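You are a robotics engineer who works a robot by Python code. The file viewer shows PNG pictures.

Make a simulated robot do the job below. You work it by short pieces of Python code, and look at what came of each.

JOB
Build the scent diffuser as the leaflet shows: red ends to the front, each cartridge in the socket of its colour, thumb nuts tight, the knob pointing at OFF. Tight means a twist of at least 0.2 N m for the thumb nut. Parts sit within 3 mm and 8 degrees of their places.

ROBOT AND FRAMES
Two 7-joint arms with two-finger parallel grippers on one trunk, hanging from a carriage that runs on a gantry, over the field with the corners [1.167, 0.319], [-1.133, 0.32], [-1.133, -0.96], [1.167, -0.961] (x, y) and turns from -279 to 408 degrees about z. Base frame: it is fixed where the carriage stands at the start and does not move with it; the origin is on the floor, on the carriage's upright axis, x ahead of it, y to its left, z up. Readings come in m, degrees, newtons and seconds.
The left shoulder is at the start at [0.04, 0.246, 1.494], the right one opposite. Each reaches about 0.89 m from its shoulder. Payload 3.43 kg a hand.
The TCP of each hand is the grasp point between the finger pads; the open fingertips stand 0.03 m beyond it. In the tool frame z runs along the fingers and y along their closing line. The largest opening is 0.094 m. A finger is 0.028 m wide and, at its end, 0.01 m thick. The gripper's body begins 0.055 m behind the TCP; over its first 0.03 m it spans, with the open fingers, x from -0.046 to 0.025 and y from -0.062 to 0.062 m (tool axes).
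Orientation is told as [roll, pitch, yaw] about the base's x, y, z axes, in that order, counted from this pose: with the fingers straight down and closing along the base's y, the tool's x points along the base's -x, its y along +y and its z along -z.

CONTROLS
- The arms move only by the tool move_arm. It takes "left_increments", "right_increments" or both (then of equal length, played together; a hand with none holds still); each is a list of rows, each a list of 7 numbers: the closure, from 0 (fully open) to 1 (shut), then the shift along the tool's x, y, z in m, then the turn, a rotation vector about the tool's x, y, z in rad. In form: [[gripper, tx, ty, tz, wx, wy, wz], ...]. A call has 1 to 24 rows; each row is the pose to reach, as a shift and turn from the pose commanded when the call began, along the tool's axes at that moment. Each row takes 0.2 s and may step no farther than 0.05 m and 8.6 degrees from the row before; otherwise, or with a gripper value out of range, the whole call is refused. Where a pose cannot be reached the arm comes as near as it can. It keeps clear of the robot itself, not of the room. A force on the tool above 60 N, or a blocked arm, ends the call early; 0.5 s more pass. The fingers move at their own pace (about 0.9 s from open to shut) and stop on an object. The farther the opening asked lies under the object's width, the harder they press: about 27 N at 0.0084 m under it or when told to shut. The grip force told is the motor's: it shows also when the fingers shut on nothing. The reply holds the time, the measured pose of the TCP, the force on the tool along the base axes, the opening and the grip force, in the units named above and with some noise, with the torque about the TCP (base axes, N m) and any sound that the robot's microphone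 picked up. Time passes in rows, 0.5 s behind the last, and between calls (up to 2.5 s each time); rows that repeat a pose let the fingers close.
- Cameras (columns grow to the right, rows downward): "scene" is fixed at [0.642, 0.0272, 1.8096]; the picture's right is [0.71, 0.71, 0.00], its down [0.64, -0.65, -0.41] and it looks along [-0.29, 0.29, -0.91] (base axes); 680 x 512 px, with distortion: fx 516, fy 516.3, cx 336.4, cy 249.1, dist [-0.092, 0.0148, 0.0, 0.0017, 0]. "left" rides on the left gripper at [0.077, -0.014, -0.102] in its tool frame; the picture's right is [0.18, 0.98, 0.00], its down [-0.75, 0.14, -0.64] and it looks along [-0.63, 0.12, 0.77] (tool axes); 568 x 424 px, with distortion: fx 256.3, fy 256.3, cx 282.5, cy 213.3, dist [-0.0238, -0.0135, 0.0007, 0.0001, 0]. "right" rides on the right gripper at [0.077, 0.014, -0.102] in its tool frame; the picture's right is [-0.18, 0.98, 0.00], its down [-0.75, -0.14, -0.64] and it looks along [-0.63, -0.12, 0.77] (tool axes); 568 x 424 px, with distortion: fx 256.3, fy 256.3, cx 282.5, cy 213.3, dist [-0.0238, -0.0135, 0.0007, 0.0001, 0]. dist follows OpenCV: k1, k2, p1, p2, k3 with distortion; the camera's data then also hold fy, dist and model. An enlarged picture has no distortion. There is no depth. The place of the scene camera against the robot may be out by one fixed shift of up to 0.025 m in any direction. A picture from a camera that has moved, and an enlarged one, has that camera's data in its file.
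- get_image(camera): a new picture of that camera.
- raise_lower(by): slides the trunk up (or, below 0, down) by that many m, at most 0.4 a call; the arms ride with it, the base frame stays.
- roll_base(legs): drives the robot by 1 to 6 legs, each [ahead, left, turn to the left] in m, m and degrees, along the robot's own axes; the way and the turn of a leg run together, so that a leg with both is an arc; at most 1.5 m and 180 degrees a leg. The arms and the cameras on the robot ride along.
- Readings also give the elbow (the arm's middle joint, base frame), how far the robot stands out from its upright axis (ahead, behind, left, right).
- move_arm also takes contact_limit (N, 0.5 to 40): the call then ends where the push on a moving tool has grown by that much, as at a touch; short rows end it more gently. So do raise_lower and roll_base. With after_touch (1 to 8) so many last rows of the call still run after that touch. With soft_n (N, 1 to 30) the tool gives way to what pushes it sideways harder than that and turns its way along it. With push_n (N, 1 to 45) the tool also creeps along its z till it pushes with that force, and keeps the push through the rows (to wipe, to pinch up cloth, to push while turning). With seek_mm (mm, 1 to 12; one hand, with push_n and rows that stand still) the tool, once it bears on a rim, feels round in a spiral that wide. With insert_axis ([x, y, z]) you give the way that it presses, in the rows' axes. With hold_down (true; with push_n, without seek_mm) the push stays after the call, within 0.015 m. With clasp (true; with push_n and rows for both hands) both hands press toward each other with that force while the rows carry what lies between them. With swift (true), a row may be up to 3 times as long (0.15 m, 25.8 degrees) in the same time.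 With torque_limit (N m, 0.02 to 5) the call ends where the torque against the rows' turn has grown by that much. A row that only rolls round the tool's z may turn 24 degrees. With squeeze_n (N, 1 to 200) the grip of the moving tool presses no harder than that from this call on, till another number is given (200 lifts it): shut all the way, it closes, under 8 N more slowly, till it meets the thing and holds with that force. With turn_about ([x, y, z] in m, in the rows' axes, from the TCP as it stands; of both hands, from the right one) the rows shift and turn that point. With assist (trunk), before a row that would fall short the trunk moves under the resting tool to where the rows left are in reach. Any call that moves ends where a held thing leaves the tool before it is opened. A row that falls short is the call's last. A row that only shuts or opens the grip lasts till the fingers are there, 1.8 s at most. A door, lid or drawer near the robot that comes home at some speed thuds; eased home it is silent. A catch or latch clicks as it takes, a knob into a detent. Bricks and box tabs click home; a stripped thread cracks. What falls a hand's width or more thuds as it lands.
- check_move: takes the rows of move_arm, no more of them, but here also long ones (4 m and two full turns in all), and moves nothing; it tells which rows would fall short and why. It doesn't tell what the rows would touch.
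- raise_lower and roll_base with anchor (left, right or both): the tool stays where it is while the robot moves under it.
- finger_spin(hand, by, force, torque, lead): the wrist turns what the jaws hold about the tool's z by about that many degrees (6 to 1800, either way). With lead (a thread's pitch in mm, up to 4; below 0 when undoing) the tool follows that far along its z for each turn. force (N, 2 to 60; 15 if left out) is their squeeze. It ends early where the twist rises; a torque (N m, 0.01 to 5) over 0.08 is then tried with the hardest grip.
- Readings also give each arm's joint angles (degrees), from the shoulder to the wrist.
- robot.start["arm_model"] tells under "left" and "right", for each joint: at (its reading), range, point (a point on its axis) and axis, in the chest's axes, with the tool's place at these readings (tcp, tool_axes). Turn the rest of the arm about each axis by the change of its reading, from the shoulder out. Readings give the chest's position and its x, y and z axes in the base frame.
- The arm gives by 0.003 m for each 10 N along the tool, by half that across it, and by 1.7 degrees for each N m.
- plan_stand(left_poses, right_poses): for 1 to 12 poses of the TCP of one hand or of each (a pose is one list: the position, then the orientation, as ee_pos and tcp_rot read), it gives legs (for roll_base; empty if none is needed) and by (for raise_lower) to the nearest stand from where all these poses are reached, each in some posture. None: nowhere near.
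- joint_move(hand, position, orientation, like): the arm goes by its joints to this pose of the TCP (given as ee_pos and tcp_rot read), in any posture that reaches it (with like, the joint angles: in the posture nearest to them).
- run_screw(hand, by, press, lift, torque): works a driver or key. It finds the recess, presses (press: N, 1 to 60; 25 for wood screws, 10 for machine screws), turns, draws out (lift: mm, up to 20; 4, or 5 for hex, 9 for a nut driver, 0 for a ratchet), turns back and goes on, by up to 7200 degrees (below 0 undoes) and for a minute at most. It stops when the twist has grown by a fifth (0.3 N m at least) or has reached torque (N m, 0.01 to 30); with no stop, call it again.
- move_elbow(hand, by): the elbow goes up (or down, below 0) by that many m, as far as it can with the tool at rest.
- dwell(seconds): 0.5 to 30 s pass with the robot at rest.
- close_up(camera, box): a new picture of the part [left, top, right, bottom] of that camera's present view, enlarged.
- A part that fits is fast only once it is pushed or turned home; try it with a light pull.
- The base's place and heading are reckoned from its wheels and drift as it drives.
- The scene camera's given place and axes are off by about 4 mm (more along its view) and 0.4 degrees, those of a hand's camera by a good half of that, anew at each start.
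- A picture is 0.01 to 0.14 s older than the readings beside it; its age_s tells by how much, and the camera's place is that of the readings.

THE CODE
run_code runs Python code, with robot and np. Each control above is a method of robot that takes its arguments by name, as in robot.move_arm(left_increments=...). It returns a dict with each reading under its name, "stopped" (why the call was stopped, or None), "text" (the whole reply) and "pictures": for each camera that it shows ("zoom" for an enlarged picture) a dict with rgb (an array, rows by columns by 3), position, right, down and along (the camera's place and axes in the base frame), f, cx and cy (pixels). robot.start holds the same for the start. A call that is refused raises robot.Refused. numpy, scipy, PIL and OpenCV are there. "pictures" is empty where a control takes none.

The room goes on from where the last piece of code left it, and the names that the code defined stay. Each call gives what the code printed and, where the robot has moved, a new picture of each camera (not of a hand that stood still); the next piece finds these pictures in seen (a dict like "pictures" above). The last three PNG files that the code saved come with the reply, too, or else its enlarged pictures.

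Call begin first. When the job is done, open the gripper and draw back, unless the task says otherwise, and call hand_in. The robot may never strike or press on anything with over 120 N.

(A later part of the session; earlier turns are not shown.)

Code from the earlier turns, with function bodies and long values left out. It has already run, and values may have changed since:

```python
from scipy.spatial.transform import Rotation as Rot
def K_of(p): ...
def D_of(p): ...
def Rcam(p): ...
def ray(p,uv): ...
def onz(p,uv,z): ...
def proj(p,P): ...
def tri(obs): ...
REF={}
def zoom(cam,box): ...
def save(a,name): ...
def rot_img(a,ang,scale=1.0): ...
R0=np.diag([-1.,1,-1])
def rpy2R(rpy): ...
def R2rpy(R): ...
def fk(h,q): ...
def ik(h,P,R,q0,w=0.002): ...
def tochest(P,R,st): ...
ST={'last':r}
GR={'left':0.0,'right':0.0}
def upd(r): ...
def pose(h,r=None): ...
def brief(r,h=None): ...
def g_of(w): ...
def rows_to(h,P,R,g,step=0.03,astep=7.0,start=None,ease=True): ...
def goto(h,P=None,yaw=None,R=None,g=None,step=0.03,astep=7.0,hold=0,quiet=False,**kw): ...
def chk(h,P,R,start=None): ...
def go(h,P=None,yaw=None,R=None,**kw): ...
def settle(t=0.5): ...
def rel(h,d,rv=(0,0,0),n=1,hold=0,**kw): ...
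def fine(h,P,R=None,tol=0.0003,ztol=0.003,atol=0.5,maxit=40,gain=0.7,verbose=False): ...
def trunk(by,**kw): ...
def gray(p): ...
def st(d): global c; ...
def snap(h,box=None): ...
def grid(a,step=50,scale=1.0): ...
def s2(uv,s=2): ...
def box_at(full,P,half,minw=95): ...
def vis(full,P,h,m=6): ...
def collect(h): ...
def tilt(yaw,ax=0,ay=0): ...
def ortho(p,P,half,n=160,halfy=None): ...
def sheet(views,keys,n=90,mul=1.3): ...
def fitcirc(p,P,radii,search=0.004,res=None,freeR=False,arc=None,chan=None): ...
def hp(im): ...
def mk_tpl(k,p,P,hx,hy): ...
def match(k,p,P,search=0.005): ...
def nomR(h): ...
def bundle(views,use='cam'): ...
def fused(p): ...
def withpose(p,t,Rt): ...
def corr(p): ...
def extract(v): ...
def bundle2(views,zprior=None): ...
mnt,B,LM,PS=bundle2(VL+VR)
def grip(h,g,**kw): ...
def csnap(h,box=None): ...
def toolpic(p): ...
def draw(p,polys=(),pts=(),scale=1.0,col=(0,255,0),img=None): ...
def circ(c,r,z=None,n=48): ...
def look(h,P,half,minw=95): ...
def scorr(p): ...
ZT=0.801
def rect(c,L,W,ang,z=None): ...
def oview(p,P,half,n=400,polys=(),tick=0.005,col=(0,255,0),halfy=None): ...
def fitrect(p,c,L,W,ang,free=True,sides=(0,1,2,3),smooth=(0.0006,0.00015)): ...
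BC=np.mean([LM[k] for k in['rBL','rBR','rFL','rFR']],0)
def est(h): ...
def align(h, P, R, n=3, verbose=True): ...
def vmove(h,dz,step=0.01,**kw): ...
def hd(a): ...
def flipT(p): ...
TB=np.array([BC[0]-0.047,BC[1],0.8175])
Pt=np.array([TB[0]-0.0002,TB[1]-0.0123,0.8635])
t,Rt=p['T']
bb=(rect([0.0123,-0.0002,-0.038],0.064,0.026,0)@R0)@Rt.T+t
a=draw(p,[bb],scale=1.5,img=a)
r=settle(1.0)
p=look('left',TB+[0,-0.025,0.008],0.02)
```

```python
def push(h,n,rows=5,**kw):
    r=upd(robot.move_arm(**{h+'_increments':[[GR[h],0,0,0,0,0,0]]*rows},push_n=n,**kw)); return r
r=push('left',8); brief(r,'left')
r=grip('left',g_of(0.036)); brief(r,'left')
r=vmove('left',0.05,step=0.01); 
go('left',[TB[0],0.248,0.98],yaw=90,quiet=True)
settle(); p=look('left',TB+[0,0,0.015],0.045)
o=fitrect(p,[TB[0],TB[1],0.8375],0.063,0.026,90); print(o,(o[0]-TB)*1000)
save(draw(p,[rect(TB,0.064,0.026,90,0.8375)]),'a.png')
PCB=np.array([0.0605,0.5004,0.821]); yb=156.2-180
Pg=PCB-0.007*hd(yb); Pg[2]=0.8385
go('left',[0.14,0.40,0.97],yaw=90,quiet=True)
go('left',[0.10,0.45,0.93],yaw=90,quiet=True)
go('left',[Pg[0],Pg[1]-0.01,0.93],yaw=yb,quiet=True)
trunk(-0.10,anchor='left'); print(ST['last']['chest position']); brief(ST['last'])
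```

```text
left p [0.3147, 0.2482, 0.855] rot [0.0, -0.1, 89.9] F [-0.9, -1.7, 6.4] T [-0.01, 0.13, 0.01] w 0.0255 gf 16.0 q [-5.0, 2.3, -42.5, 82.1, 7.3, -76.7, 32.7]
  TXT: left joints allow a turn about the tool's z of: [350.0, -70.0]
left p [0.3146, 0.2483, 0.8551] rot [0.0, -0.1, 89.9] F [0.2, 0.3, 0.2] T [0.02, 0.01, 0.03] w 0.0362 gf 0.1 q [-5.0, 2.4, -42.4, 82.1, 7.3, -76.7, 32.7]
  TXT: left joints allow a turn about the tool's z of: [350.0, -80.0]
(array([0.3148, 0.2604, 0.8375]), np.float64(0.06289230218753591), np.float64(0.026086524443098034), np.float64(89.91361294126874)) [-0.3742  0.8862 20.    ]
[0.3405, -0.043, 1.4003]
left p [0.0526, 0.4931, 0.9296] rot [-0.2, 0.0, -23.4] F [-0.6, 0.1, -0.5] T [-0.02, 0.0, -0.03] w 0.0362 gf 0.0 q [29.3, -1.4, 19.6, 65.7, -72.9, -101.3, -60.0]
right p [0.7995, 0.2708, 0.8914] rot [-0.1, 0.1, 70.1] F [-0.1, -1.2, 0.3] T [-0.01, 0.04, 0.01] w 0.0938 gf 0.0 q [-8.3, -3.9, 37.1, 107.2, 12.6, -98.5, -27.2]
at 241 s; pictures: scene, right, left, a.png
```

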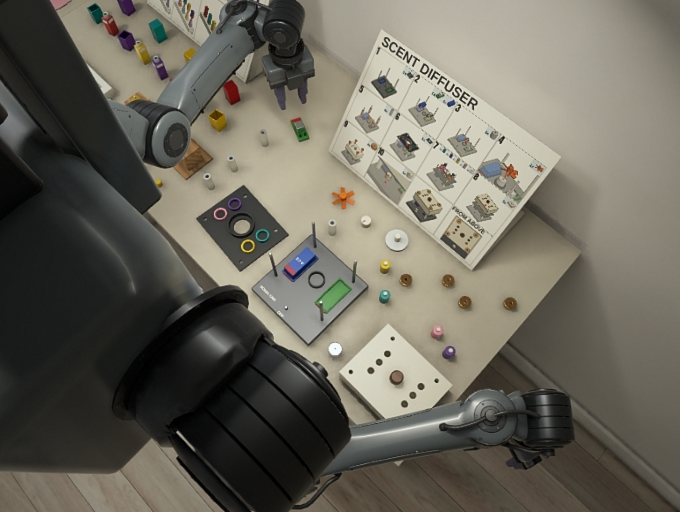

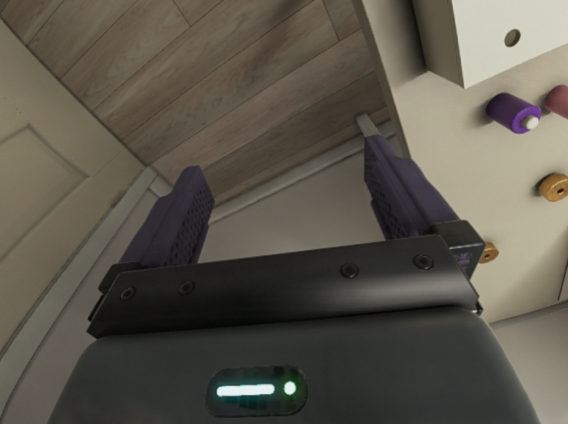

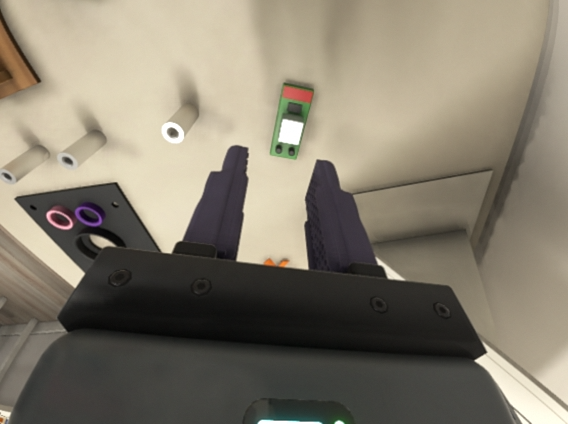

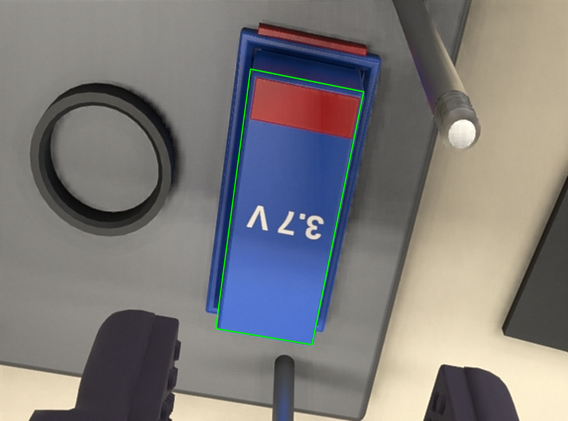

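```python
go('left',[Pg[0],Pg[1],0.865],yaw=yb,quiet=True,step=0.015)
align('left',[Pg[0],Pg[1],0.862],rpy2R([0,0,yb]),n=2)
p=look('left',PCB,0.035); o=fitrect(p,PCB,0.02,0.018,156.2); t,Rt=p['T']; print(o,'in tool',Rt.T@(o[0]-t))
d=o[0]-0.007*hd(yb)-t; d[2]=0.8385-t[2]
r=rel('left',d,n=6,hold=1,contact_limit=5); brief(r,'left')
p=look('left',PCB,0.035); o=fitrect(p,PCB,0.02,0.018,156.2); t,Rt=p['T']; print(o,'in tool',Rt.T@(o[0]-t),t)
save(draw(p,[rect(*o)]),'a.png')
if not r['stopped']:
    r=grip('left',1.0,squeeze_n=18); brief(r,'left'); zg=est('left')[0][2]
    r=vmove('left',0.03); brief(r,'left')
    p=flipT(snap('left',[215,115,355,220])); zb=0.805-zg
    save(draw(p,[rect([0.007,0,zb],0.064,0.026,0),rect([0.007,0,zb+0.016],0.02,0.018,0)],scale=1.5,col=(255,255,255)),'b.png'); print(zg)
```

```text
align err [ 0.1 -0.7  0.3] [  0.1  -0.1 -23.9]
(array([0.0615, 0.4985, 0.821 ]), np.float64(0.01935067830434387), np.float64(0.017270214731665488), np.float64(155.93517078138316)) in tool [-0.0083 -0.0008  0.0413]
left p [0.054, 0.5032, 0.8369] rot [0.1, 0.0, -23.9] F [0.0, 0.1, 0.3] T [0.0, -0.02, -0.03] w 0.0362 gf 0.0 q [30.8, 10.5, -6.6, 49.9, -51.8, -74.0, -65.4]
  TXT: left joints allow a turn about the tool's z of: [200.0, -360.0]
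(array([0.0616, 0.4999, 0.821 ]), np.float64(0.019251879246597894), np.float64(0.017149888879204826), np.float64(155.76844721778946)) in tool [-0.0081 -0.0004  0.0162] [0.0543 0.5035 0.8372]
left p [0.0539, 0.5029, 0.8367] rot [0.1, 0.0, -23.9] F [0.3, -0.8, 0.5] T [0.02, 0.02, -0.01] w 0.0174 gf 15.4 q [30.7, 10.5, -6.6, 49.9, -51.8, -74.0, -65.4]
  TXT: left joints allow a turn about the tool's z of: [200.0, -360.0]
left p [0.055, 0.5017, 0.8677] rot [0.0, -0.1, -24.1] F [0.2, -0.2, -0.3] T [0.0, 0.0, 0.0] w 0.0174 gf 15.3 q [29.2, 8.1, 0.5, 56.1, -57.4, -81.7, -63.8]
  TXT: left joints allow a turn about the tool's z of: [200.0, -360.0]
0.8370301730345413
at 248 s; pictures: scene, left, a.png, b.png
```

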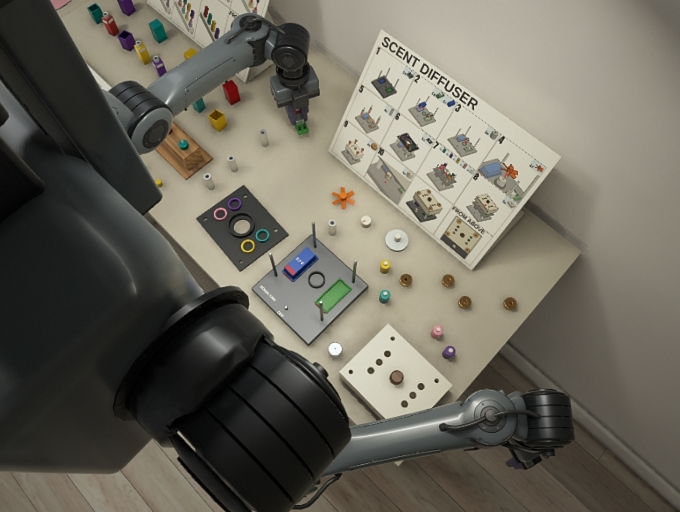

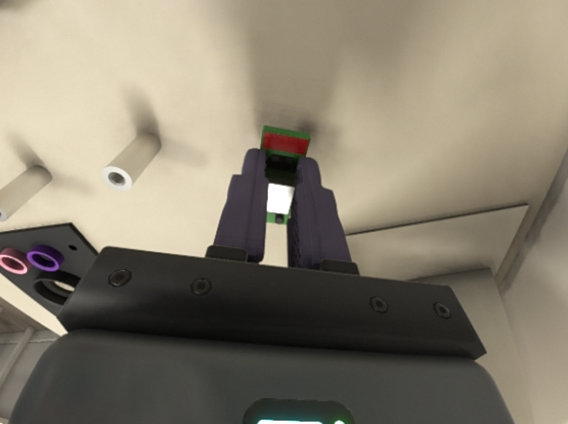

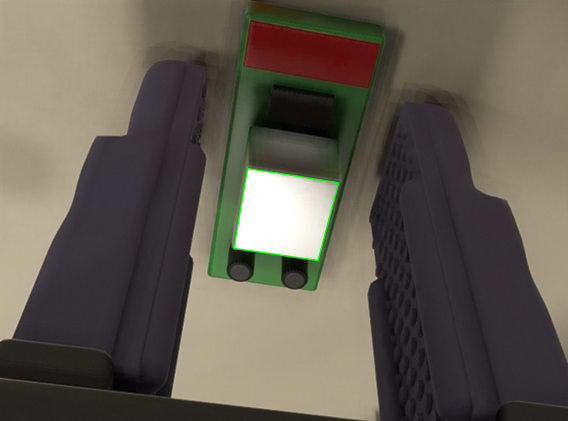

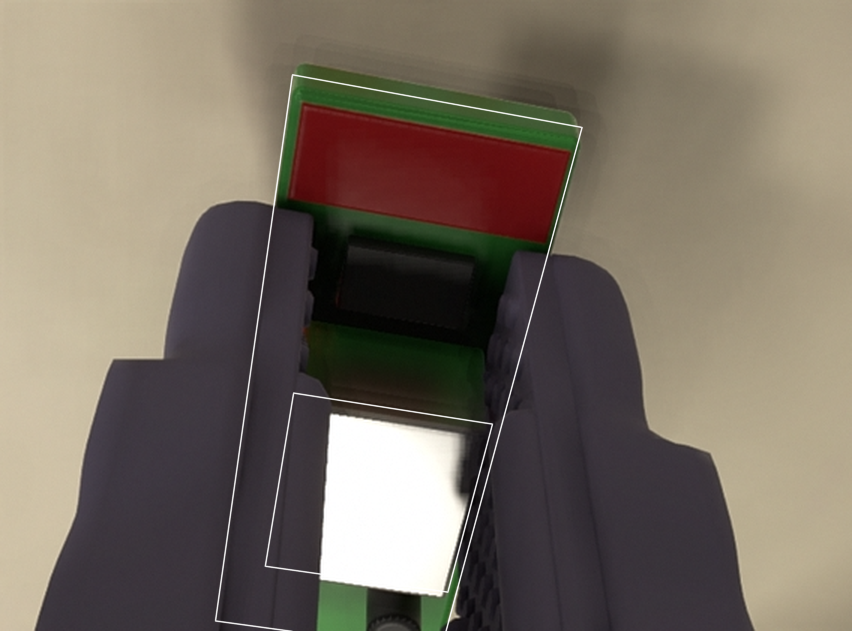

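```python
go('left',[0.06,0.49,0.885],quiet=True)
trunk(0.03)
go('left',[0.10,0.44,0.915],yaw=90,quiet=True)
trunk(0.065)
print(ST['last']['chest position'],ST['last']['left_ee_pos'])
TG=np.array([BC[0]+0.047,BC[1],0.8175])
go('left',[0.30,0.30,0.98],yaw=90,quiet=True)
go('left',[TG[0],TG[1]-0.0081,0.98],yaw=89.9,quiet=True)
r=go('left',[TG[0],TG[1]-0.0081,0.895],yaw=89.9,step=0.01,contact_limit=5)
Pt=np.array([TG[0],TG[1]-0.0081,0.8615])
r=go('left',Pt+[0,0,0.003],yaw=89.9,step=0.005,contact_limit=4)
align('left',Pt,rpy2R([0,0,89.9]),n=3)
p=look('left',TG+[0,-0.025,0.008],0.02); t,Rt=p['T']
bb=(rect([0.0081,-0.0001,-0.036],0.064,0.026,0)@R0)@Rt.T+t
a=draw(p,[rect(TG,0.072,0.034,90,0.822)],scale=1.5,col=(255,255,255)); a=draw(p,[bb],scale=1.5,img=a,col=(255,0,255)); save(a,'a.png'); print(bb[:4].mean(0)-TG)
```

```text
[0.3396, -0.0432, 1.4929] [0.1012, 0.4377, 0.9798]
left p [0.408, 0.2525, 0.8962] rot [0.1, 0.3, 89.5] F [-0.9, -0.7, 0.1] T [0.01, -0.01, 0.0] w 0.0174 gf 15.3 q [2.9, -3.8, -52.1, 78.7, -1.0, -83.6, 50.1]
  TXT: left joints allow a turn about the tool's z of: [360.0, -70.0]
left p [0.4096, 0.2527, 0.8635] rot [-0.1, -0.1, 90.0] F [0.5, 0.6, -1.0] T [-0.04, -0.01, -0.01] w 0.0174 gf 14.5 q [3.6, -4.7, -52.3, 72.0, -0.4, -77.7, 50.3]
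  TXT: left joints allow a turn about the tool's z of: [360.0, -50.0]
align err [-0.8 -0.1 -0. ] [-0.1 -0.1 90. ]
[-0.0006 -0.0001  0.008 ]
at 265 s; pictures: scene, right, left, a.png
```

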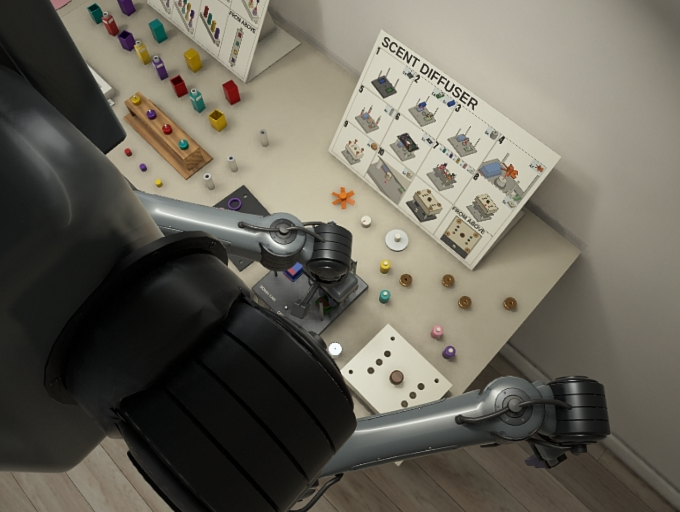

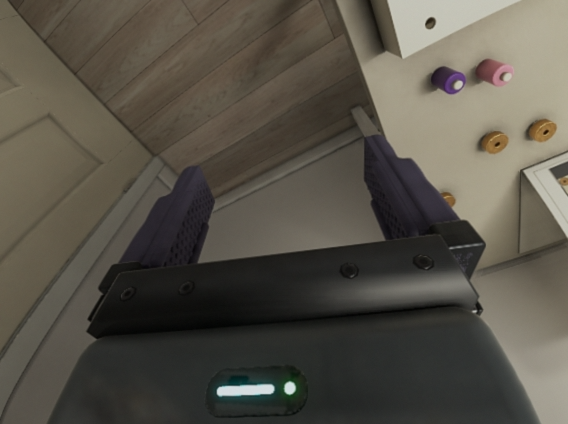

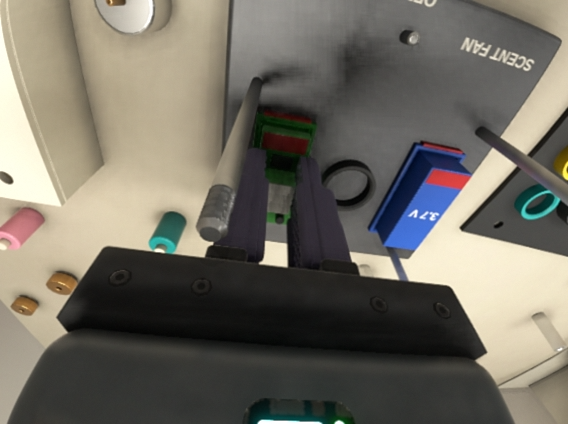

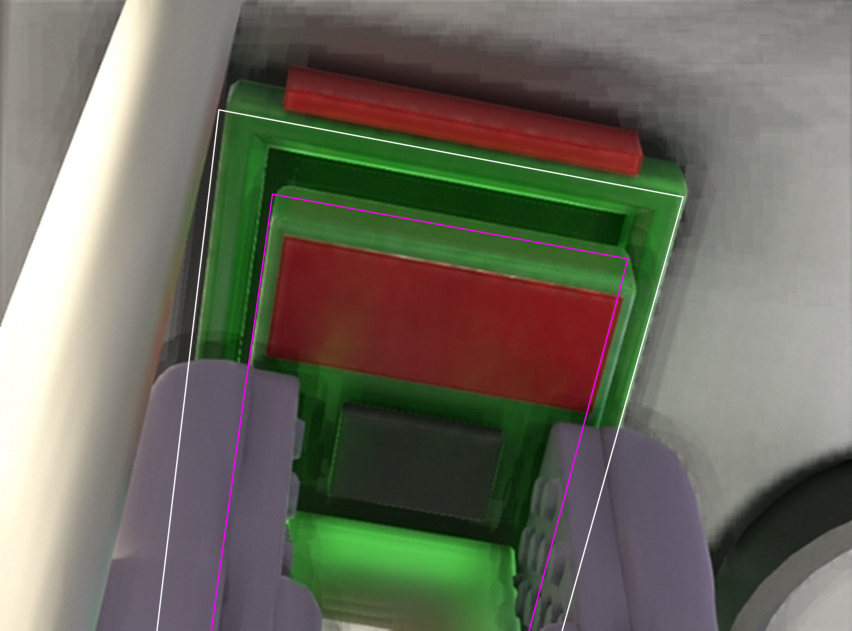

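```python
r=vmove('left',-0.011,step=0.001,contact_limit=5); brief(r,'left'); z=est('left')[0]; print(z)
if z[2]<0.8555:
    r=push('left',8); brief(r,'left')
p=look('left',TG+[0,-0.025,0.008],0.02); save(grid(p['rgb']),'a.png')
```

```text
left p [0.4094, 0.2524, 0.8547] rot [0.0, -0.1, 90.0] F [-1.0, -0.4, 1.5] T [0.03, 0.05, 0.0] w 0.0174 gf 15.7 q [4.0, -5.2, -52.4, 69.8, -0.2, -76.2, 50.2]
STOPPED: stopped in row 11 (left hand): the force on the tool changed by as much as was asked; the commanded pose now lies on the row's line, as far along as the tool got
  TXT: left joints allow a turn about the tool's z of: [350.0, -40.0] | heard: snap | stopped in row 11 (left hand): the force on the tool changed by as much as was asked; the commanded pose now lies on the row's line, as far along as the tool got
[0.4093 0.2521 0.8546]
left p [0.4094, 0.2524, 0.8547] rot [0.0, -0.1, 90.0] F [-3.2, -2.2, 8.5] T [-0.01, 0.11, 0.01] w 0.0174 gf 14.9 q [4.0, -5.2, -52.4, 69.8, -0.2, -76.2, 50.2]
  TXT: left joints allow a turn about the tool's z of: [350.0, -40.0]
at 269 s; pictures: scene, left, a.png
```

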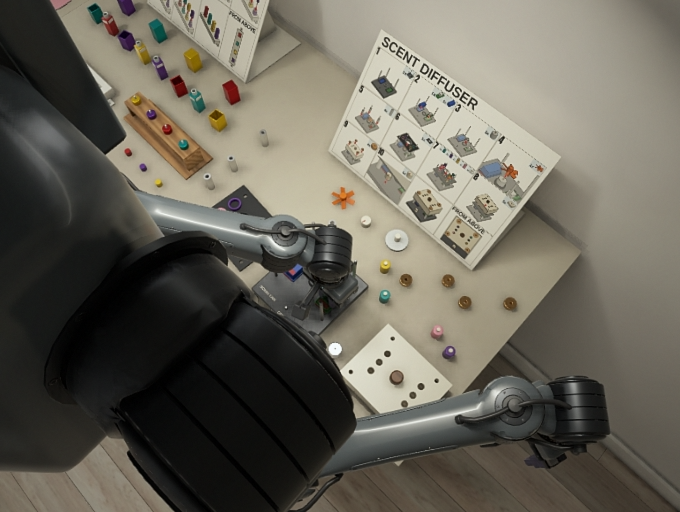

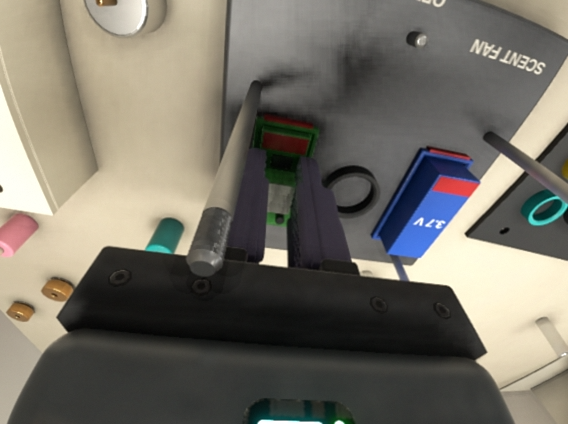

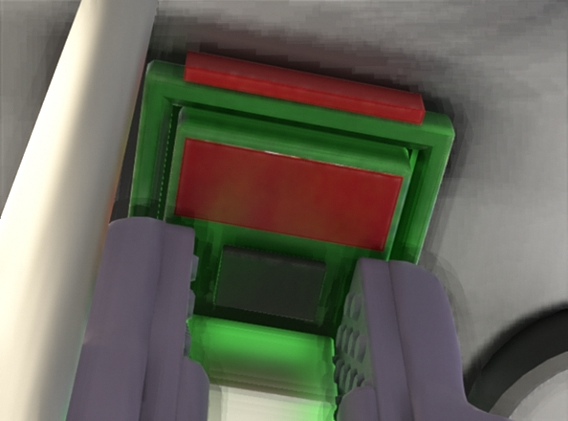

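```python
r=grip('left',g_of(0.028)); r=vmove('left',0.05,step=0.01)
go('left',[TG[0],0.252,0.975],yaw=90,quiet=True)
settle(); p=look('left',TG+[0,0,0.01],0.045)
save(draw(p,[rect(TG,0.064,0.026,90,0.8215),rect(TG,0.02,0.018,90,0.8375)],col=(255,255,255)),'a.png')
go('left',[0.16,0.30,0.975],yaw=90,g=g_of(0.06),quiet=True)
MO=np.array([0.490,0.183,0.823])
go('right',[0.52,0.22,0.975],yaw=90,quiet=True)
go('right',[0.50,0.19,0.93],yaw=90,quiet=True); settle(); M1=look('right',MO,0.025)
go('right',[0.52,0.19,0.93],yaw=170,quiet=True); settle(); M2=look('right',MO,0.025)
save(np.hstack([M1['rgb'],M2['rgb']]),'b.png')
```

```text
at 283 s; pictures: scene, right, left, a.png, b.png
```

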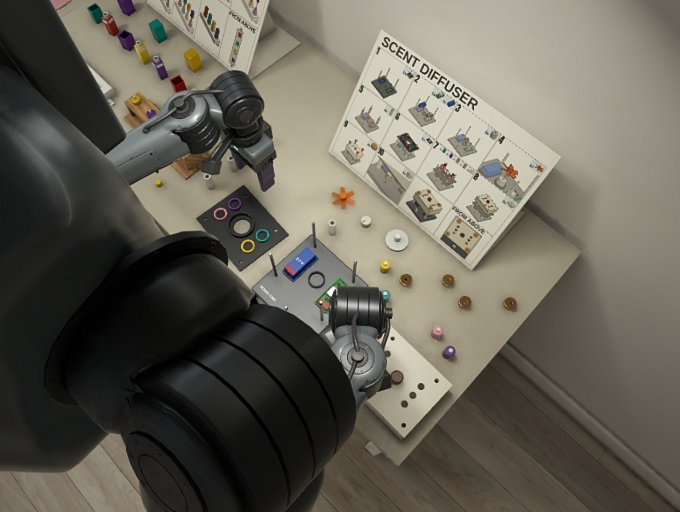

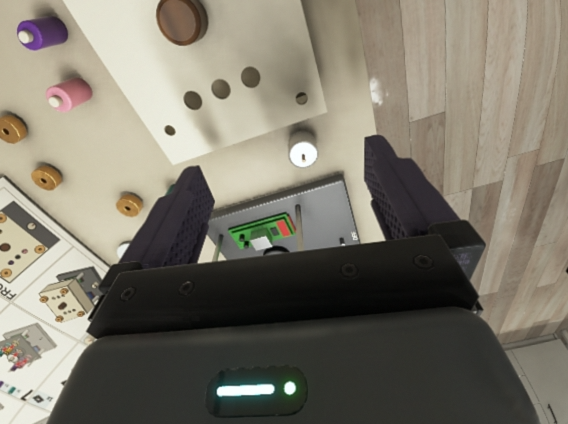

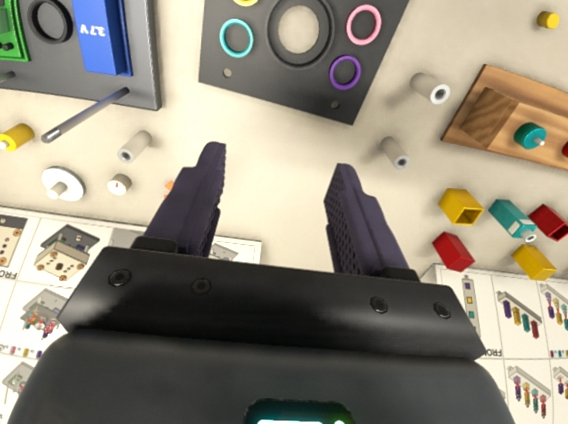

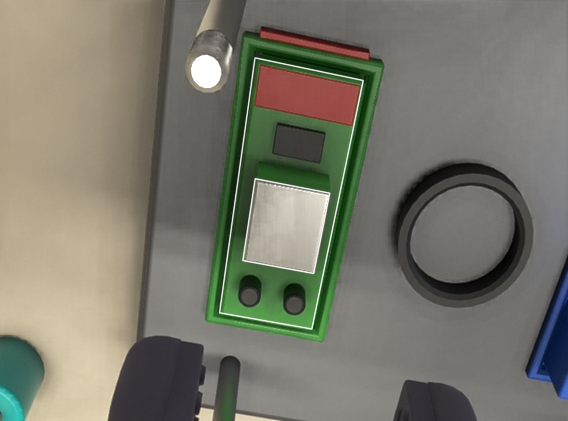

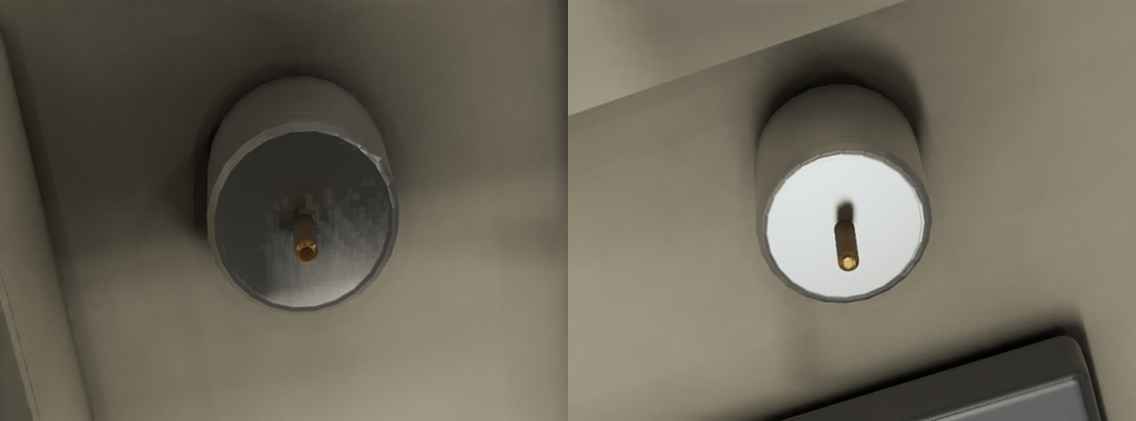

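```python
def cyl_pts(c,r,z0,z1,dz=0.004):
    zs=np.linspace(z0,z1,max(2,int((z1-z0)/dz)+1)); P=[circ([c[0],c[1],z],r,n=max(8,int(r*900))) for z in zs]
    P+=[circ([c[0],c[1],z1],rr,n=12) for rr in np.arange(0.0,r,0.004)]; return np.vstack(P)
def box_pts(c,L,W,ang,z0,z1,d=0.005):
    u=hd(ang);v=hd(ang+90); A,B_,Z=np.meshgrid(np.linspace(-L/2,L/2,int(L/d)+2),np.linspace(-W/2,W/2,int(W/d)+2),np.linspace(z0,z1,int((z1-z0)/0.01)+2))
    return np.c_[c[0]+A.ravel()*u[0]+B_.ravel()*v[0],c[1]+A.ravel()*u[1]+B_.ravel()*v[1],Z.ravel()]
OB={}
for k in ['rBL','rBR','rFL','rFR']: OB[k]=cyl_pts(LM[k],0.003,0.817,0.9277)
OB['batt']=box_pts(TB,0.064,0.026,90,0.82,0.8375); OB['cube']=box_pts(TG,0.02,0.018,90,0.82,0.8375)
# leaflets from the scene camera
sc2=scorr(REF['full']); sc2['position']=sc2['position']+np.array([-0.0005,0.0045,0])
for k,uv in {'bl':(331,151),'br':(474,268)}.items(): print(k,onz(sc2,uv,ZT))
def onx(p,uv,x):
    o,d=ray(p,uv); return o+d*(x-o[0])/d[0]
bl=onz(sc2,(331,151),ZT); br=onz(sc2,(474,268),ZT); tl=onx(sc2,(381,30),bl[0]); print('tl',tl, 'tr?',onz(sc2,(560,155),tl[2]))
A_,B_=np.meshgrid(np.linspace(0,1,70),np.linspace(0,1,50)); OB['leaflet']=bl+A_.ravel()[:,None]*(br-bl)+B_.ravel()[:,None]*(tl-bl)
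for k,uv,r_,hh in [('sp1',(209.5,187),0.008,0.06),('sp2',(233.5,168),0.008,0.06),('sp3',(265,143),0.008,0.06),('sp4',(332.5,232),0.008,0.06),('yellow',(384.5,269),0.01,0.04),('teal',(384.5,299),0.01,0.04),('pink',(436,335),0.01,0.04),('purple',(448,355),0.01,0.04),('pad',(397,241),0.023,0.03),('knob',(365.5,223),0.01,0.02),('ycup',(219,124),0.02,0.06),('rcup',(233,98),0.02,0.06),('tbot',(199,106),0.018,0.075)]:
    c=onz(sc2,uv,ZT); OB[k]=cyl_pts(c,r_,ZT,ZT+hh); print(k,c)
c=[onz(sc2,uv,0.85) for uv in [(389,325),(339,372),(404,436),(453,387)]]; print('cover',np.array(c)); OB['cover']=box_pts(np.mean(c,0),0.17,0.14,0,ZT,0.853)
OB['coverknob']=cyl_pts(np.mean(c,0),0.013,0.85,0.875)
c=[onz(sc2,uv,ZT) for uv in [(123,118),(186,180),(213,158)]]; print('rack',np.array(c)); OB['rack']=box_pts([(c[0][0]+c[1][0])/2,(c[1][1]+c[2][1])/2],0.23,0.08,0,ZT,0.87,d=0.008)
def gboxes(h,w):
    sy=-0.014 if h=='left' else 0.014
    B=[((-0.046,0.025),(-0.062,0.062),(-0.085,-0.055)),((-0.06,0.045),(-0.066,0.066),(-0.25,-0.085)),((0.045,0.105),(sy-0.025,sy+0.025),(-0.15,-0.085))]
    for s in (1,-1):
        B.append(((-0.014,0.014),tuple(sorted((s*w/2,s*(w/2+0.010)))),(0.005,0.03)))
        B.append(((-0.015,0.015),tuple(sorted((s*w/2,s*(w/2+0.016)))),(-0.055,0.005)))
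    return np.array(B)
def clearance(h,P,R,w=None,start=None,skip=()):
    p0,Rc=start or pose(h); w0=ST['last'][h+'_gripper_width']; ws=[w0] if w is None else [w0,w]
    rv=Rot.from_matrix(Rc.T@R).as_rotvec(); n=int(max(2,np.linalg.norm(np.array(P)-p0)/0.004,np.degrees(np.linalg.norm(rv))/3))+1; best=(9,None,None)
    Bx=np.vstack([gboxes(h,x) for x in ws])
    for s in np.linspace(0,1,n):
        t=p0+(np.array(P)-p0)*s; Rt=Rc@Rot.from_rotvec(rv*s).as_matrix()
        for k,Q in OB.items():
            if k in skip: continue
            Q=Q[np.linalg.norm(Q[:,:2]-t[:2],axis=1)<0.16]
            if not len(Q): continue
            q=(Q-t)@Rt; d=np.maximum(np.maximum(Bx[None,:,:,0]-q[:,None,:],q[:,None,:]-Bx[None,:,:,1]),0); d=np.linalg.norm(d,axis=2).min()
            if d<best[0]: best=(round(float(d),4),k,round(s,2))
    return best
def go(h,P=None,yaw=None,R=None,skip=(),minc=0.004,**kw):
    p0,Rc=pose(h)
    if P is None: P=p0
    if R is None: R=rpy2R([0,0,yaw]) if yaw is not None else Rc
    c=clearance(h,P,R,w=(1-kw['g'])*0.094 if kw.get('g') is not None else None,skip=skip)
    if c[0]<minc: raise RuntimeError('too close: '+str(c))
    t=chk(h,P,R)
    if 'every row' not in t: raise RuntimeError('not in reach: '+t)
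    return goto(h,P,R=R,**kw)
print('shaft tip',tri([(M1,(307,251)),(M2,(848-568,263))]))
for p in (M1,M2): print(fitcirc(p,[0.490,0.183,0.821],[0.012],search=0.008,freeR=True))
```

```text
bl [0.1495 0.5126 0.801 ]
br [0.5728 0.5175 0.801 ]
tl [0.1495 0.6546 1.0701] tr? [0.5701 0.6583 1.0701]
sp1 [0.0227 0.2489 0.801 ]
sp2 [0.0227 0.3206 0.801 ]
sp3 [0.0222 0.4187 0.801 ]
sp4 [0.3018 0.3661 0.801 ]
yellow [0.4402 0.3822 0.801 ]
teal [0.4852 0.3336 0.801 ]
pink [0.6096 0.3507 0.801 ]
purple [0.6529 0.3367 0.801 ]
pad [0.4151 0.4489 0.801 ]
knob [0.3373 0.4324 0.801 ]
ycup [-0.1001  0.3774  0.801 ]
rcup [-0.1379  0.4532  0.801 ]
tbot [-0.1797  0.3777  0.801 ]
cover [[0.5352 0.2862 0.85  ]
 [0.5306 0.1554 0.85  ]
 [0.6917 0.1559 0.85  ]
 [0.698  0.2826 0.85  ]]
rack [[-0.2888  0.2216  0.801 ]
 [-0.031   0.2223  0.801 ]
 [-0.0332  0.3046  0.801 ]]
shaft tip (array([0.4872, 0.1851, 0.8331]), [0.0, 0.0])
(array([0.4873, 0.1853, 0.821 ]), array([0.0123]), np.float64(3.376020753590207))
(array([0.4867, 0.1851, 0.821 ]), array([0.0121]), np.float64(5.7112840024789495))
at 283 s; pictures: none, as the robot has not moved
```

```python
MO=np.array([0.487,0.1851,0.821])
Pg=np.array([MO[0]+0.006,MO[1],0.840])
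grip('right',g_of(0.042))
go('right',[0.51,0.186,0.92],yaw=180,quiet=True)
go('right',[Pg[0],Pg[1],0.875],yaw=180,quiet=True,step=0.015)
settle(); p=look('right',MO,0.02); c,rr,_=fitcirc(p,MO,[0.0121],search=0.003); t,Rt=p['T']; print(c,'tool',Rt.T@(c-t),R2rpy(Rt))
P2=np.array([c[0]+0.006,c[1],0.840]); print(clearance('right',P2,rpy2R([0,0,180])))
r=rel('right',P2-t,n=7,hold=1,contact_limit=5); brief(r,'right')
if not r['stopped']:
    r=grip('right',1.0,squeeze_n=18); brief(r,'right'); zg=est('right')[0][2]; print(zg)
    r=vmove('right',0.03); 
    p=flipT(snap('right',[228,130,338,212])); zb=0.801-zg
    c,rr,_=fitcirc(p,[0.006,0,zb+0.020],[0.0121],search=0.003); print(c)
    save(draw(p,[circ(c,0.0125),circ(c,0.0125,zb),circ(c,0.0015,zb+0.032)],scale=1.5),'a.png')
```

```text
[0.4862 0.1843 0.821 ] tool [-0.0084 -0.0015  0.0553] [ -0.216   -0.1676 179.8458]
(0.0011, 'rFR', np.float64(1.0))
right p [0.4905, 0.1851, 0.8394] rot [-0.2, -0.2, 179.8] F [-0.3, -0.2, -0.3] T [0.02, 0.01, 0.0] w 0.0416 gf 0.1 q [-20.3, 20.0, -28.2, 98.0, -19.9, -69.3, -35.2]
  TXT: right joints allow a turn about the tool's z of: [130.0, -250.0]
right p [0.4905, 0.185, 0.8395] rot [-0.2, -0.2, 179.8] F [-0.4, -0.9, -0.4] T [0.01, 0.02, -0.01] w 0.0257 gf 15.4 q [-20.3, 20.0, -28.2, 98.1, -19.8, -69.3, -35.2]
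  TXT: right joints allow a turn about the tool's z of: [130.0, -250.0]
0.8398949037630346
[ 0.0033 -0.0021 -0.0189]
at 292 s; pictures: scene, right, a.png
```

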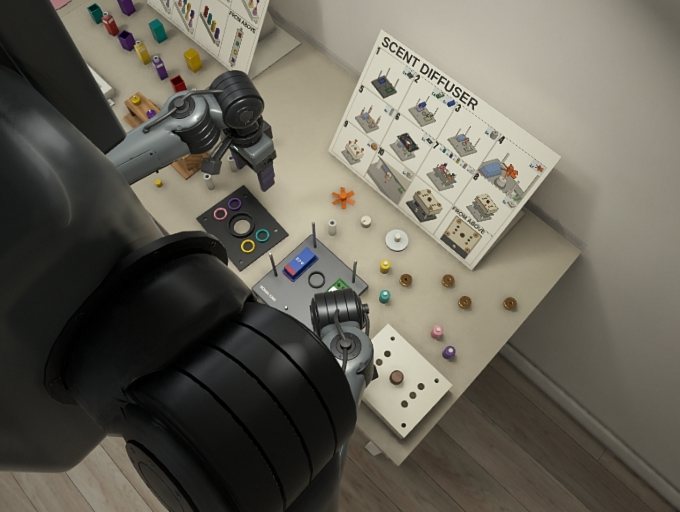

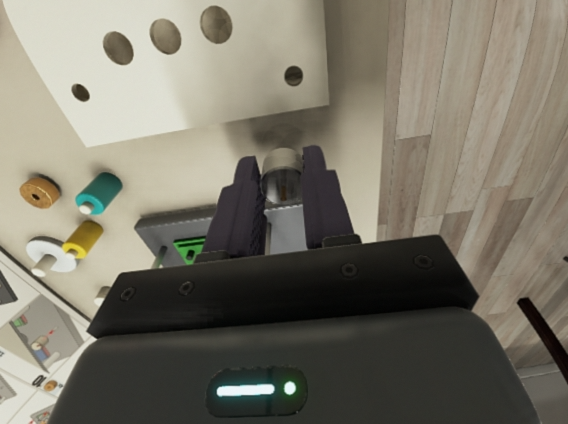

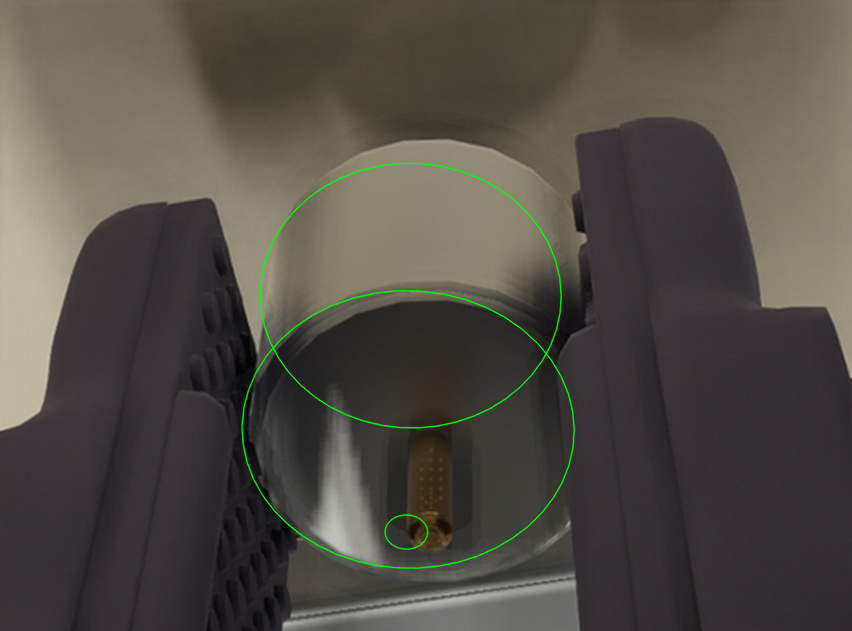

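```python
print(onz(p,s2((430,534),1.5),zb+0.032),onz(p,s2((435,139),1.5),zb),onz(p,s2((430,300),1.5),zb+0.02),onz(p,s2((425,580),1.5),zb+0.02))
go('right',[0.50,0.185,0.975],quiet=True,minc=0.0005)
go('right',[BC[0],BC[1]-0.004,0.978],yaw=90,quiet=True)
print(clearance('right',[BC[0],BC[1]-0.004,0.856],rpy2R([0,0,90])),clearance('right',[BC[0],BC[1]-0.004,0.856],rpy2R([0,0,0]),start=(np.array([BC[0]-0.004,BC[1],0.978]),rpy2R([0,0,0]))))
settle()
pr=look('right',[BC[0],BC[1],0.8233],0.02); save(draw(pr,[circ(BC,0.0163,0.8233),circ(BC,0.0135,0.817)],scale=1.5),'a.png')
```

```text
[ 0.0039 -0.0005 -0.0069] [-0.0106  0.0026 -0.0389] [-0.0078  0.0017 -0.0189] [ 0.0171 -0.0034 -0.0189]
(0.005, 'rBR', np.float64(1.0)) (0.0061, 'rBR', np.float64(1.0))
at 296 s; pictures: scene, right, a.png
```

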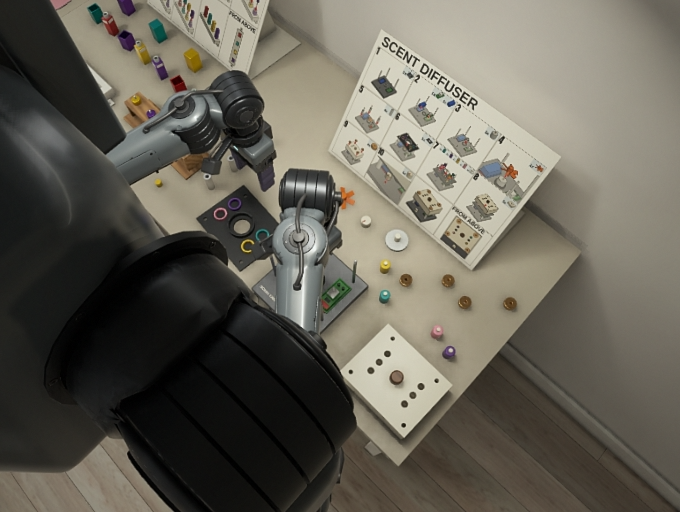

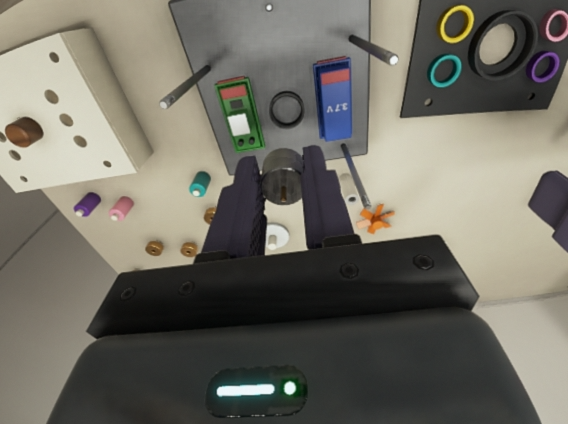

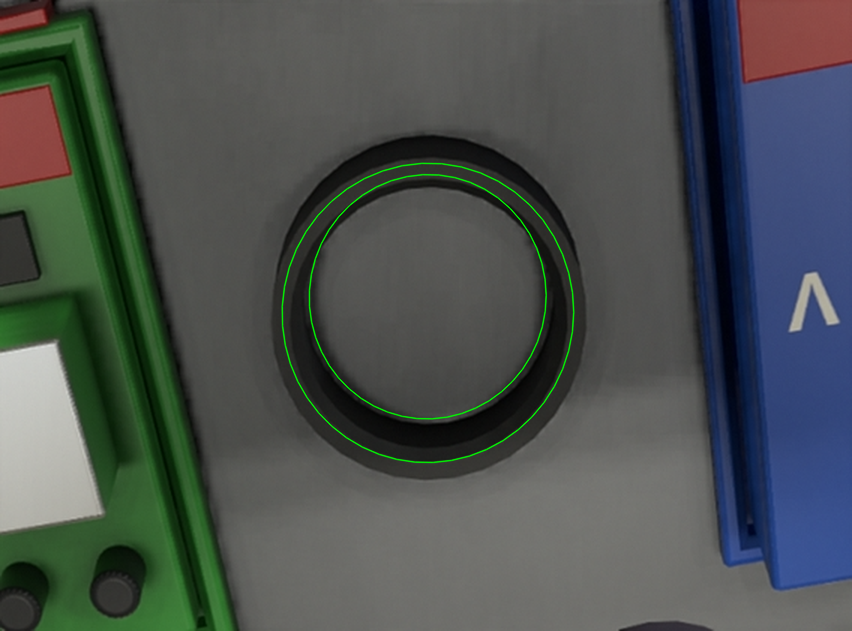

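```python
def height(p,uv_bot,uv_top,z0):
    b=onz(p,uv_bot,z0); o,d=ray(p,uv_top); s=((b[:2]-o[:2])@d[:2])/(d[:2]@d[:2]); return (o+d*s)[2]-z0
print('ring h',height(pr,s2((430,135),1.5),s2((430,158),1.5),0.817))
print('motor h',height(M2,(277,84),(277,150),ZT),height(M1,(303,76),(303,120),ZT),height(p,s2((435,139),1.5),s2((431,288),1.5),zb))
for z in (0.821,0.823): print([fitcirc(q,[0.487,0.185,z],[0.0121],search=0.003,freeR=True) for q in (M1,M2)])
Pt=np.array([BC[0]+0.0003,BC[1]-0.003,0.8675])
r=go('right',[Pt[0],Pt[1],0.90],yaw=90,step=0.01,contact_limit=4,minc=0.003)
r=go('right',Pt+[0,0,0.002],yaw=90,step=0.005,contact_limit=4,minc=0.003)
align('right',Pt,rpy2R([0,0,90]),n=2)
q=look('right',[BC[0],BC[1],0.826],0.02); t,Rt=q['T']
mb=(circ([0.0028,-0.0003,zb],0.013)@R0)@Rt.T+t
a=draw(q,[circ(BC,0.0175,0.817),circ(BC,0.0175,0.825),circ(BC,0.014,0.8235)],scale=1.5,col=(255,255,255)); save(draw(q,[mb],scale=1.5,img=a),'a.png'); print(mb[:-1].mean(0)-BC)
```

```text
ring h 0.009113175148212527
motor h 0.024081333069135402 0.020947783356324412 0.02324096398287001
[(array([0.4873, 0.1853, 0.821 ]), array([0.0123]), np.float64(3.092702042879531)), (array([0.4867, 0.1851, 0.821 ]), array([0.0121]), np.float64(5.231173372301602))]
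[(array([0.4873, 0.1846, 0.823 ]), array([0.0122]), np.float64(3.100375509730343)), (array([0.4877, 0.1849, 0.823 ]), array([0.012]), np.float64(5.244022760304469))]
right p [0.3592, 0.2574, 0.9005] rot [0.1, -0.2, 89.7] F [-0.4, 0.3, -0.2] T [0.0, -0.01, 0.04] w 0.0257 gf 16.0 q [-7.1, 5.5, -39.6, 93.9, 3.9, -84.7, 38.8]
  TXT: right joints allow a turn about the tool's z of: [130.0, -360.0]
right p [0.363, 0.2573, 0.8688] rot [0.2, -0.1, 90.3] F [-0.6, 0.1, -0.2] T [0.01, 0.01, -0.03] w 0.0257 gf 15.8 q [-6.8, 4.8, -39.0, 88.2, 3.4, -79.7, 38.1]
  TXT: right joints allow a turn about the tool's z of: [100.0, -350.0]
align err [ 0.5 -0.   0.2] [ 0.1 -0.1 89.9]
[ 0.0011 -0.0002  0.0118]
at 303 s; pictures: scene, right, a.png
```

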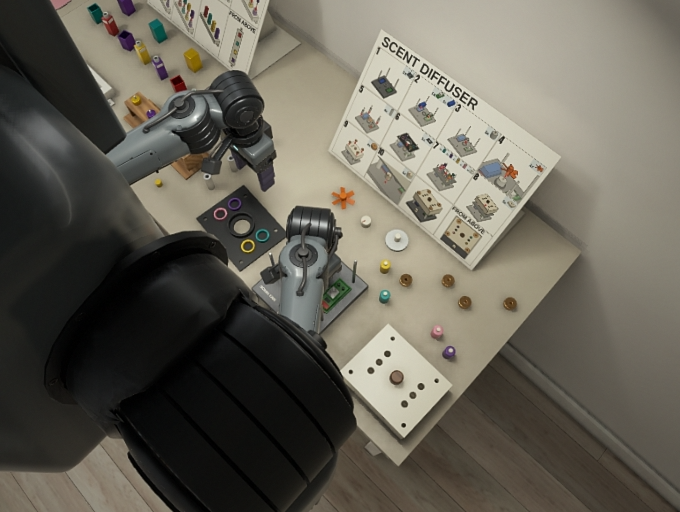

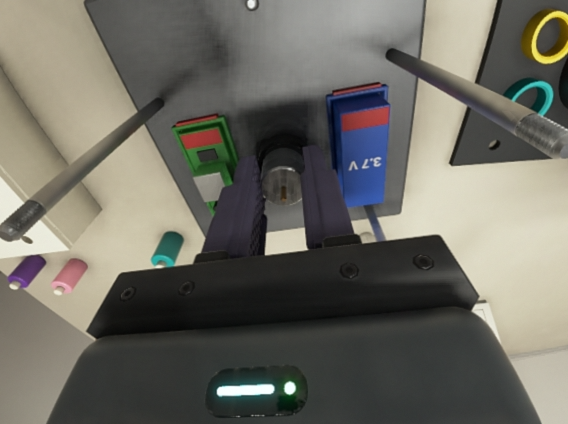

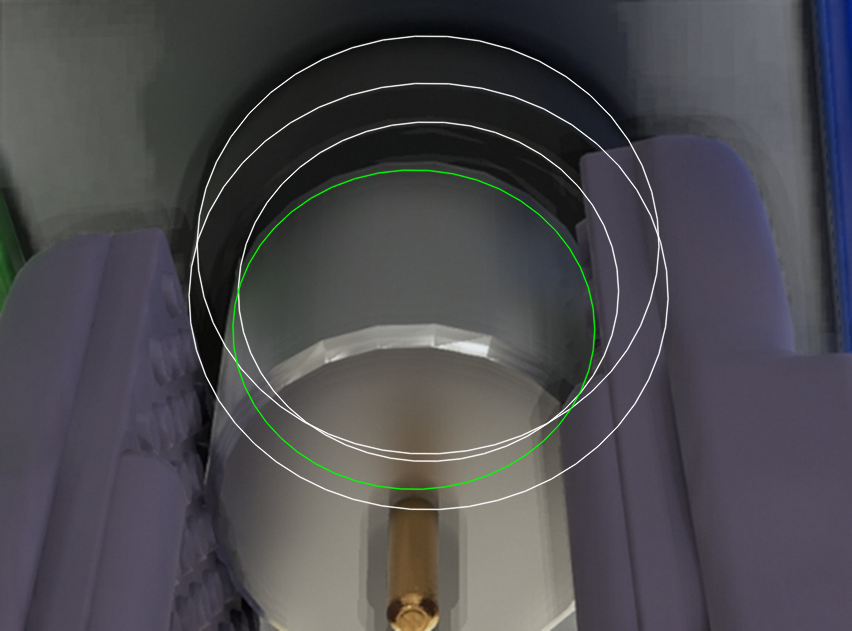

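```python
rel('right',[-0.001,0.0006,0],hold=1)
r=vmove('right',-0.0145,step=0.001,contact_limit=5); brief(r,'right'); z=est('right')[0]; print(z)
if z[2]<0.858:
    r=push('right',8); brief(r,'right')
q=look('right',[BC[0],BC[1],0.826],0.02); save(grid(q['rgb']),'a.png')
```

```text
right p [0.3637, 0.258, 0.8554] rot [0.1, -0.1, 89.8] F [0.2, 0.3, 1.0] T [0.0, -0.01, 0.0] w 0.0257 gf 16.5 q [-6.4, 4.1, -38.7, 85.4, 3.5, -77.7, 38.2]
STOPPED: stopped in row 15 (right hand): the force on the tool changed by as much as was asked; the commanded pose now lies on the row's line, as far along as the tool got
  TXT: right joints allow a turn about the tool's z of: [90.0, -350.0] | stopped in row 15 (right hand): the force on the tool changed by as much as was asked; the commanded pose now lies on the row's line, as far along as the tool got
[0.3625 0.2572 0.8564]
right p [0.3636, 0.2581, 0.8553] rot [0.0, -0.1, 89.8] F [0.7, -0.5, 5.6] T [-0.03, -0.07, 0.02] w 0.0257 gf 15.5 q [-6.2, 4.1, -38.8, 85.3, 3.6, -77.7, 38.2]
  TXT: right joints allow a turn about the tool's z of: [90.0, -350.0]
at 308 s; pictures: scene, right, a.png
```

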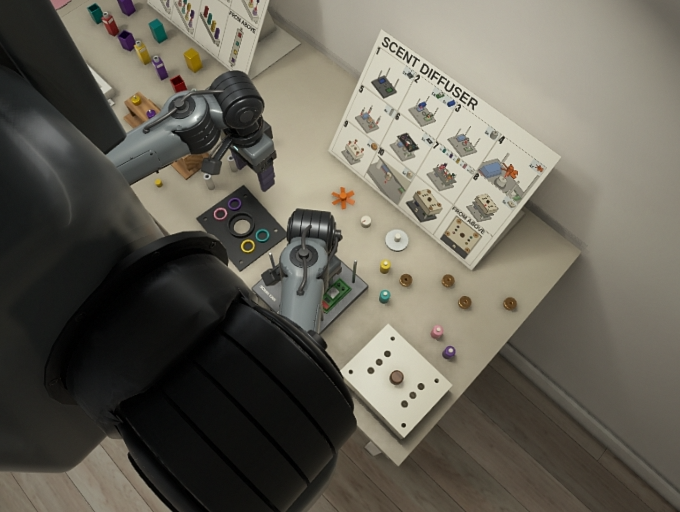

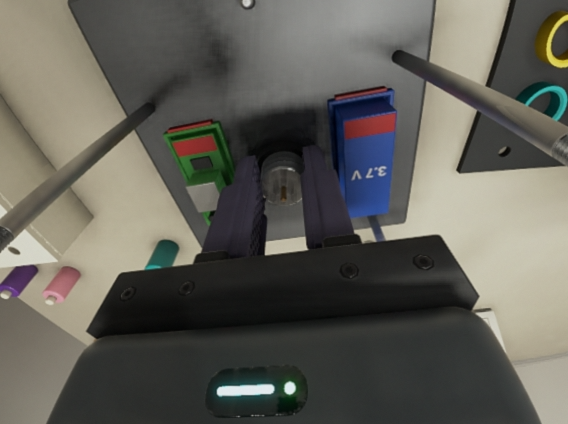

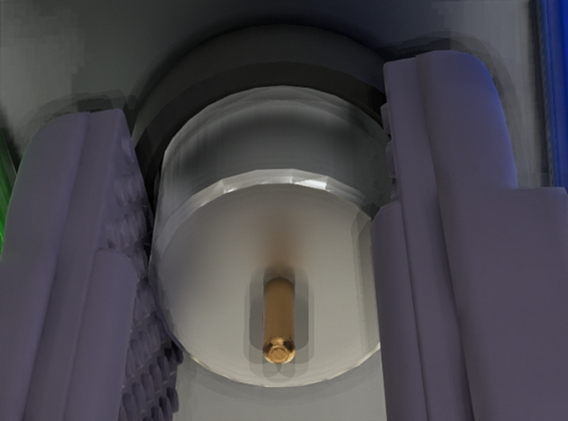

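```python
q0=flipT(snap('right',[228,130,338,212]))
r=grip('right',g_of(0.033)); brief(r,'right')
q1=flipT(snap('right',[228,130,338,212]))
r=vmove('right',0.004,step=0.002)
r=grip('right',1.0,squeeze_n=25); brief(r,'right'); print(est('right')[0])
r=push('right',12,rows=10); brief(r,'right'); print(est('right')[0])
q2=flipT(snap('right',[228,130,338,212]))
save(np.hstack([q0['rgb'],q1['rgb'],q2['rgb']]),'a.png')
```

```text
right p [0.3637, 0.2581, 0.8554] rot [0.1, -0.1, 89.8] F [-0.5, 0.0, -0.1] T [-0.01, -0.01, -0.03] w 0.0328 gf 0.0 q [-6.3, 4.1, -38.7, 85.3, 3.5, -77.7, 38.1]
  TXT: right joints allow a turn about the tool's z of: [90.0, -350.0]
right p [0.3627, 0.2561, 0.8569] rot [0.1, -0.1, 89.8] F [-0.4, -0.2, -0.3] T [-0.02, -0.05, 0.01] w 0.0255 gf 26.7 q [-6.5, 4.2, -38.7, 85.7, 3.6, -77.9, 38.2]
  TXT: right joints allow a turn about the tool's z of: [90.0, -350.0]
[0.3625 0.2562 0.857 ]
right p [0.3625, 0.2571, 0.8576] rot [0.0, -0.1, 89.8] F [2.0, -2.5, 10.7] T [-0.07, -0.08, 0.01] w 0.0255 gf 26.4 q [-6.3, 4.1, -38.8, 85.5, 3.7, -78.0, 38.2]
  TXT: right joints allow a turn about the tool's z of: [90.0, -350.0]
[0.3622 0.2569 0.8573]
at 313 s; pictures: scene, a.png
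```

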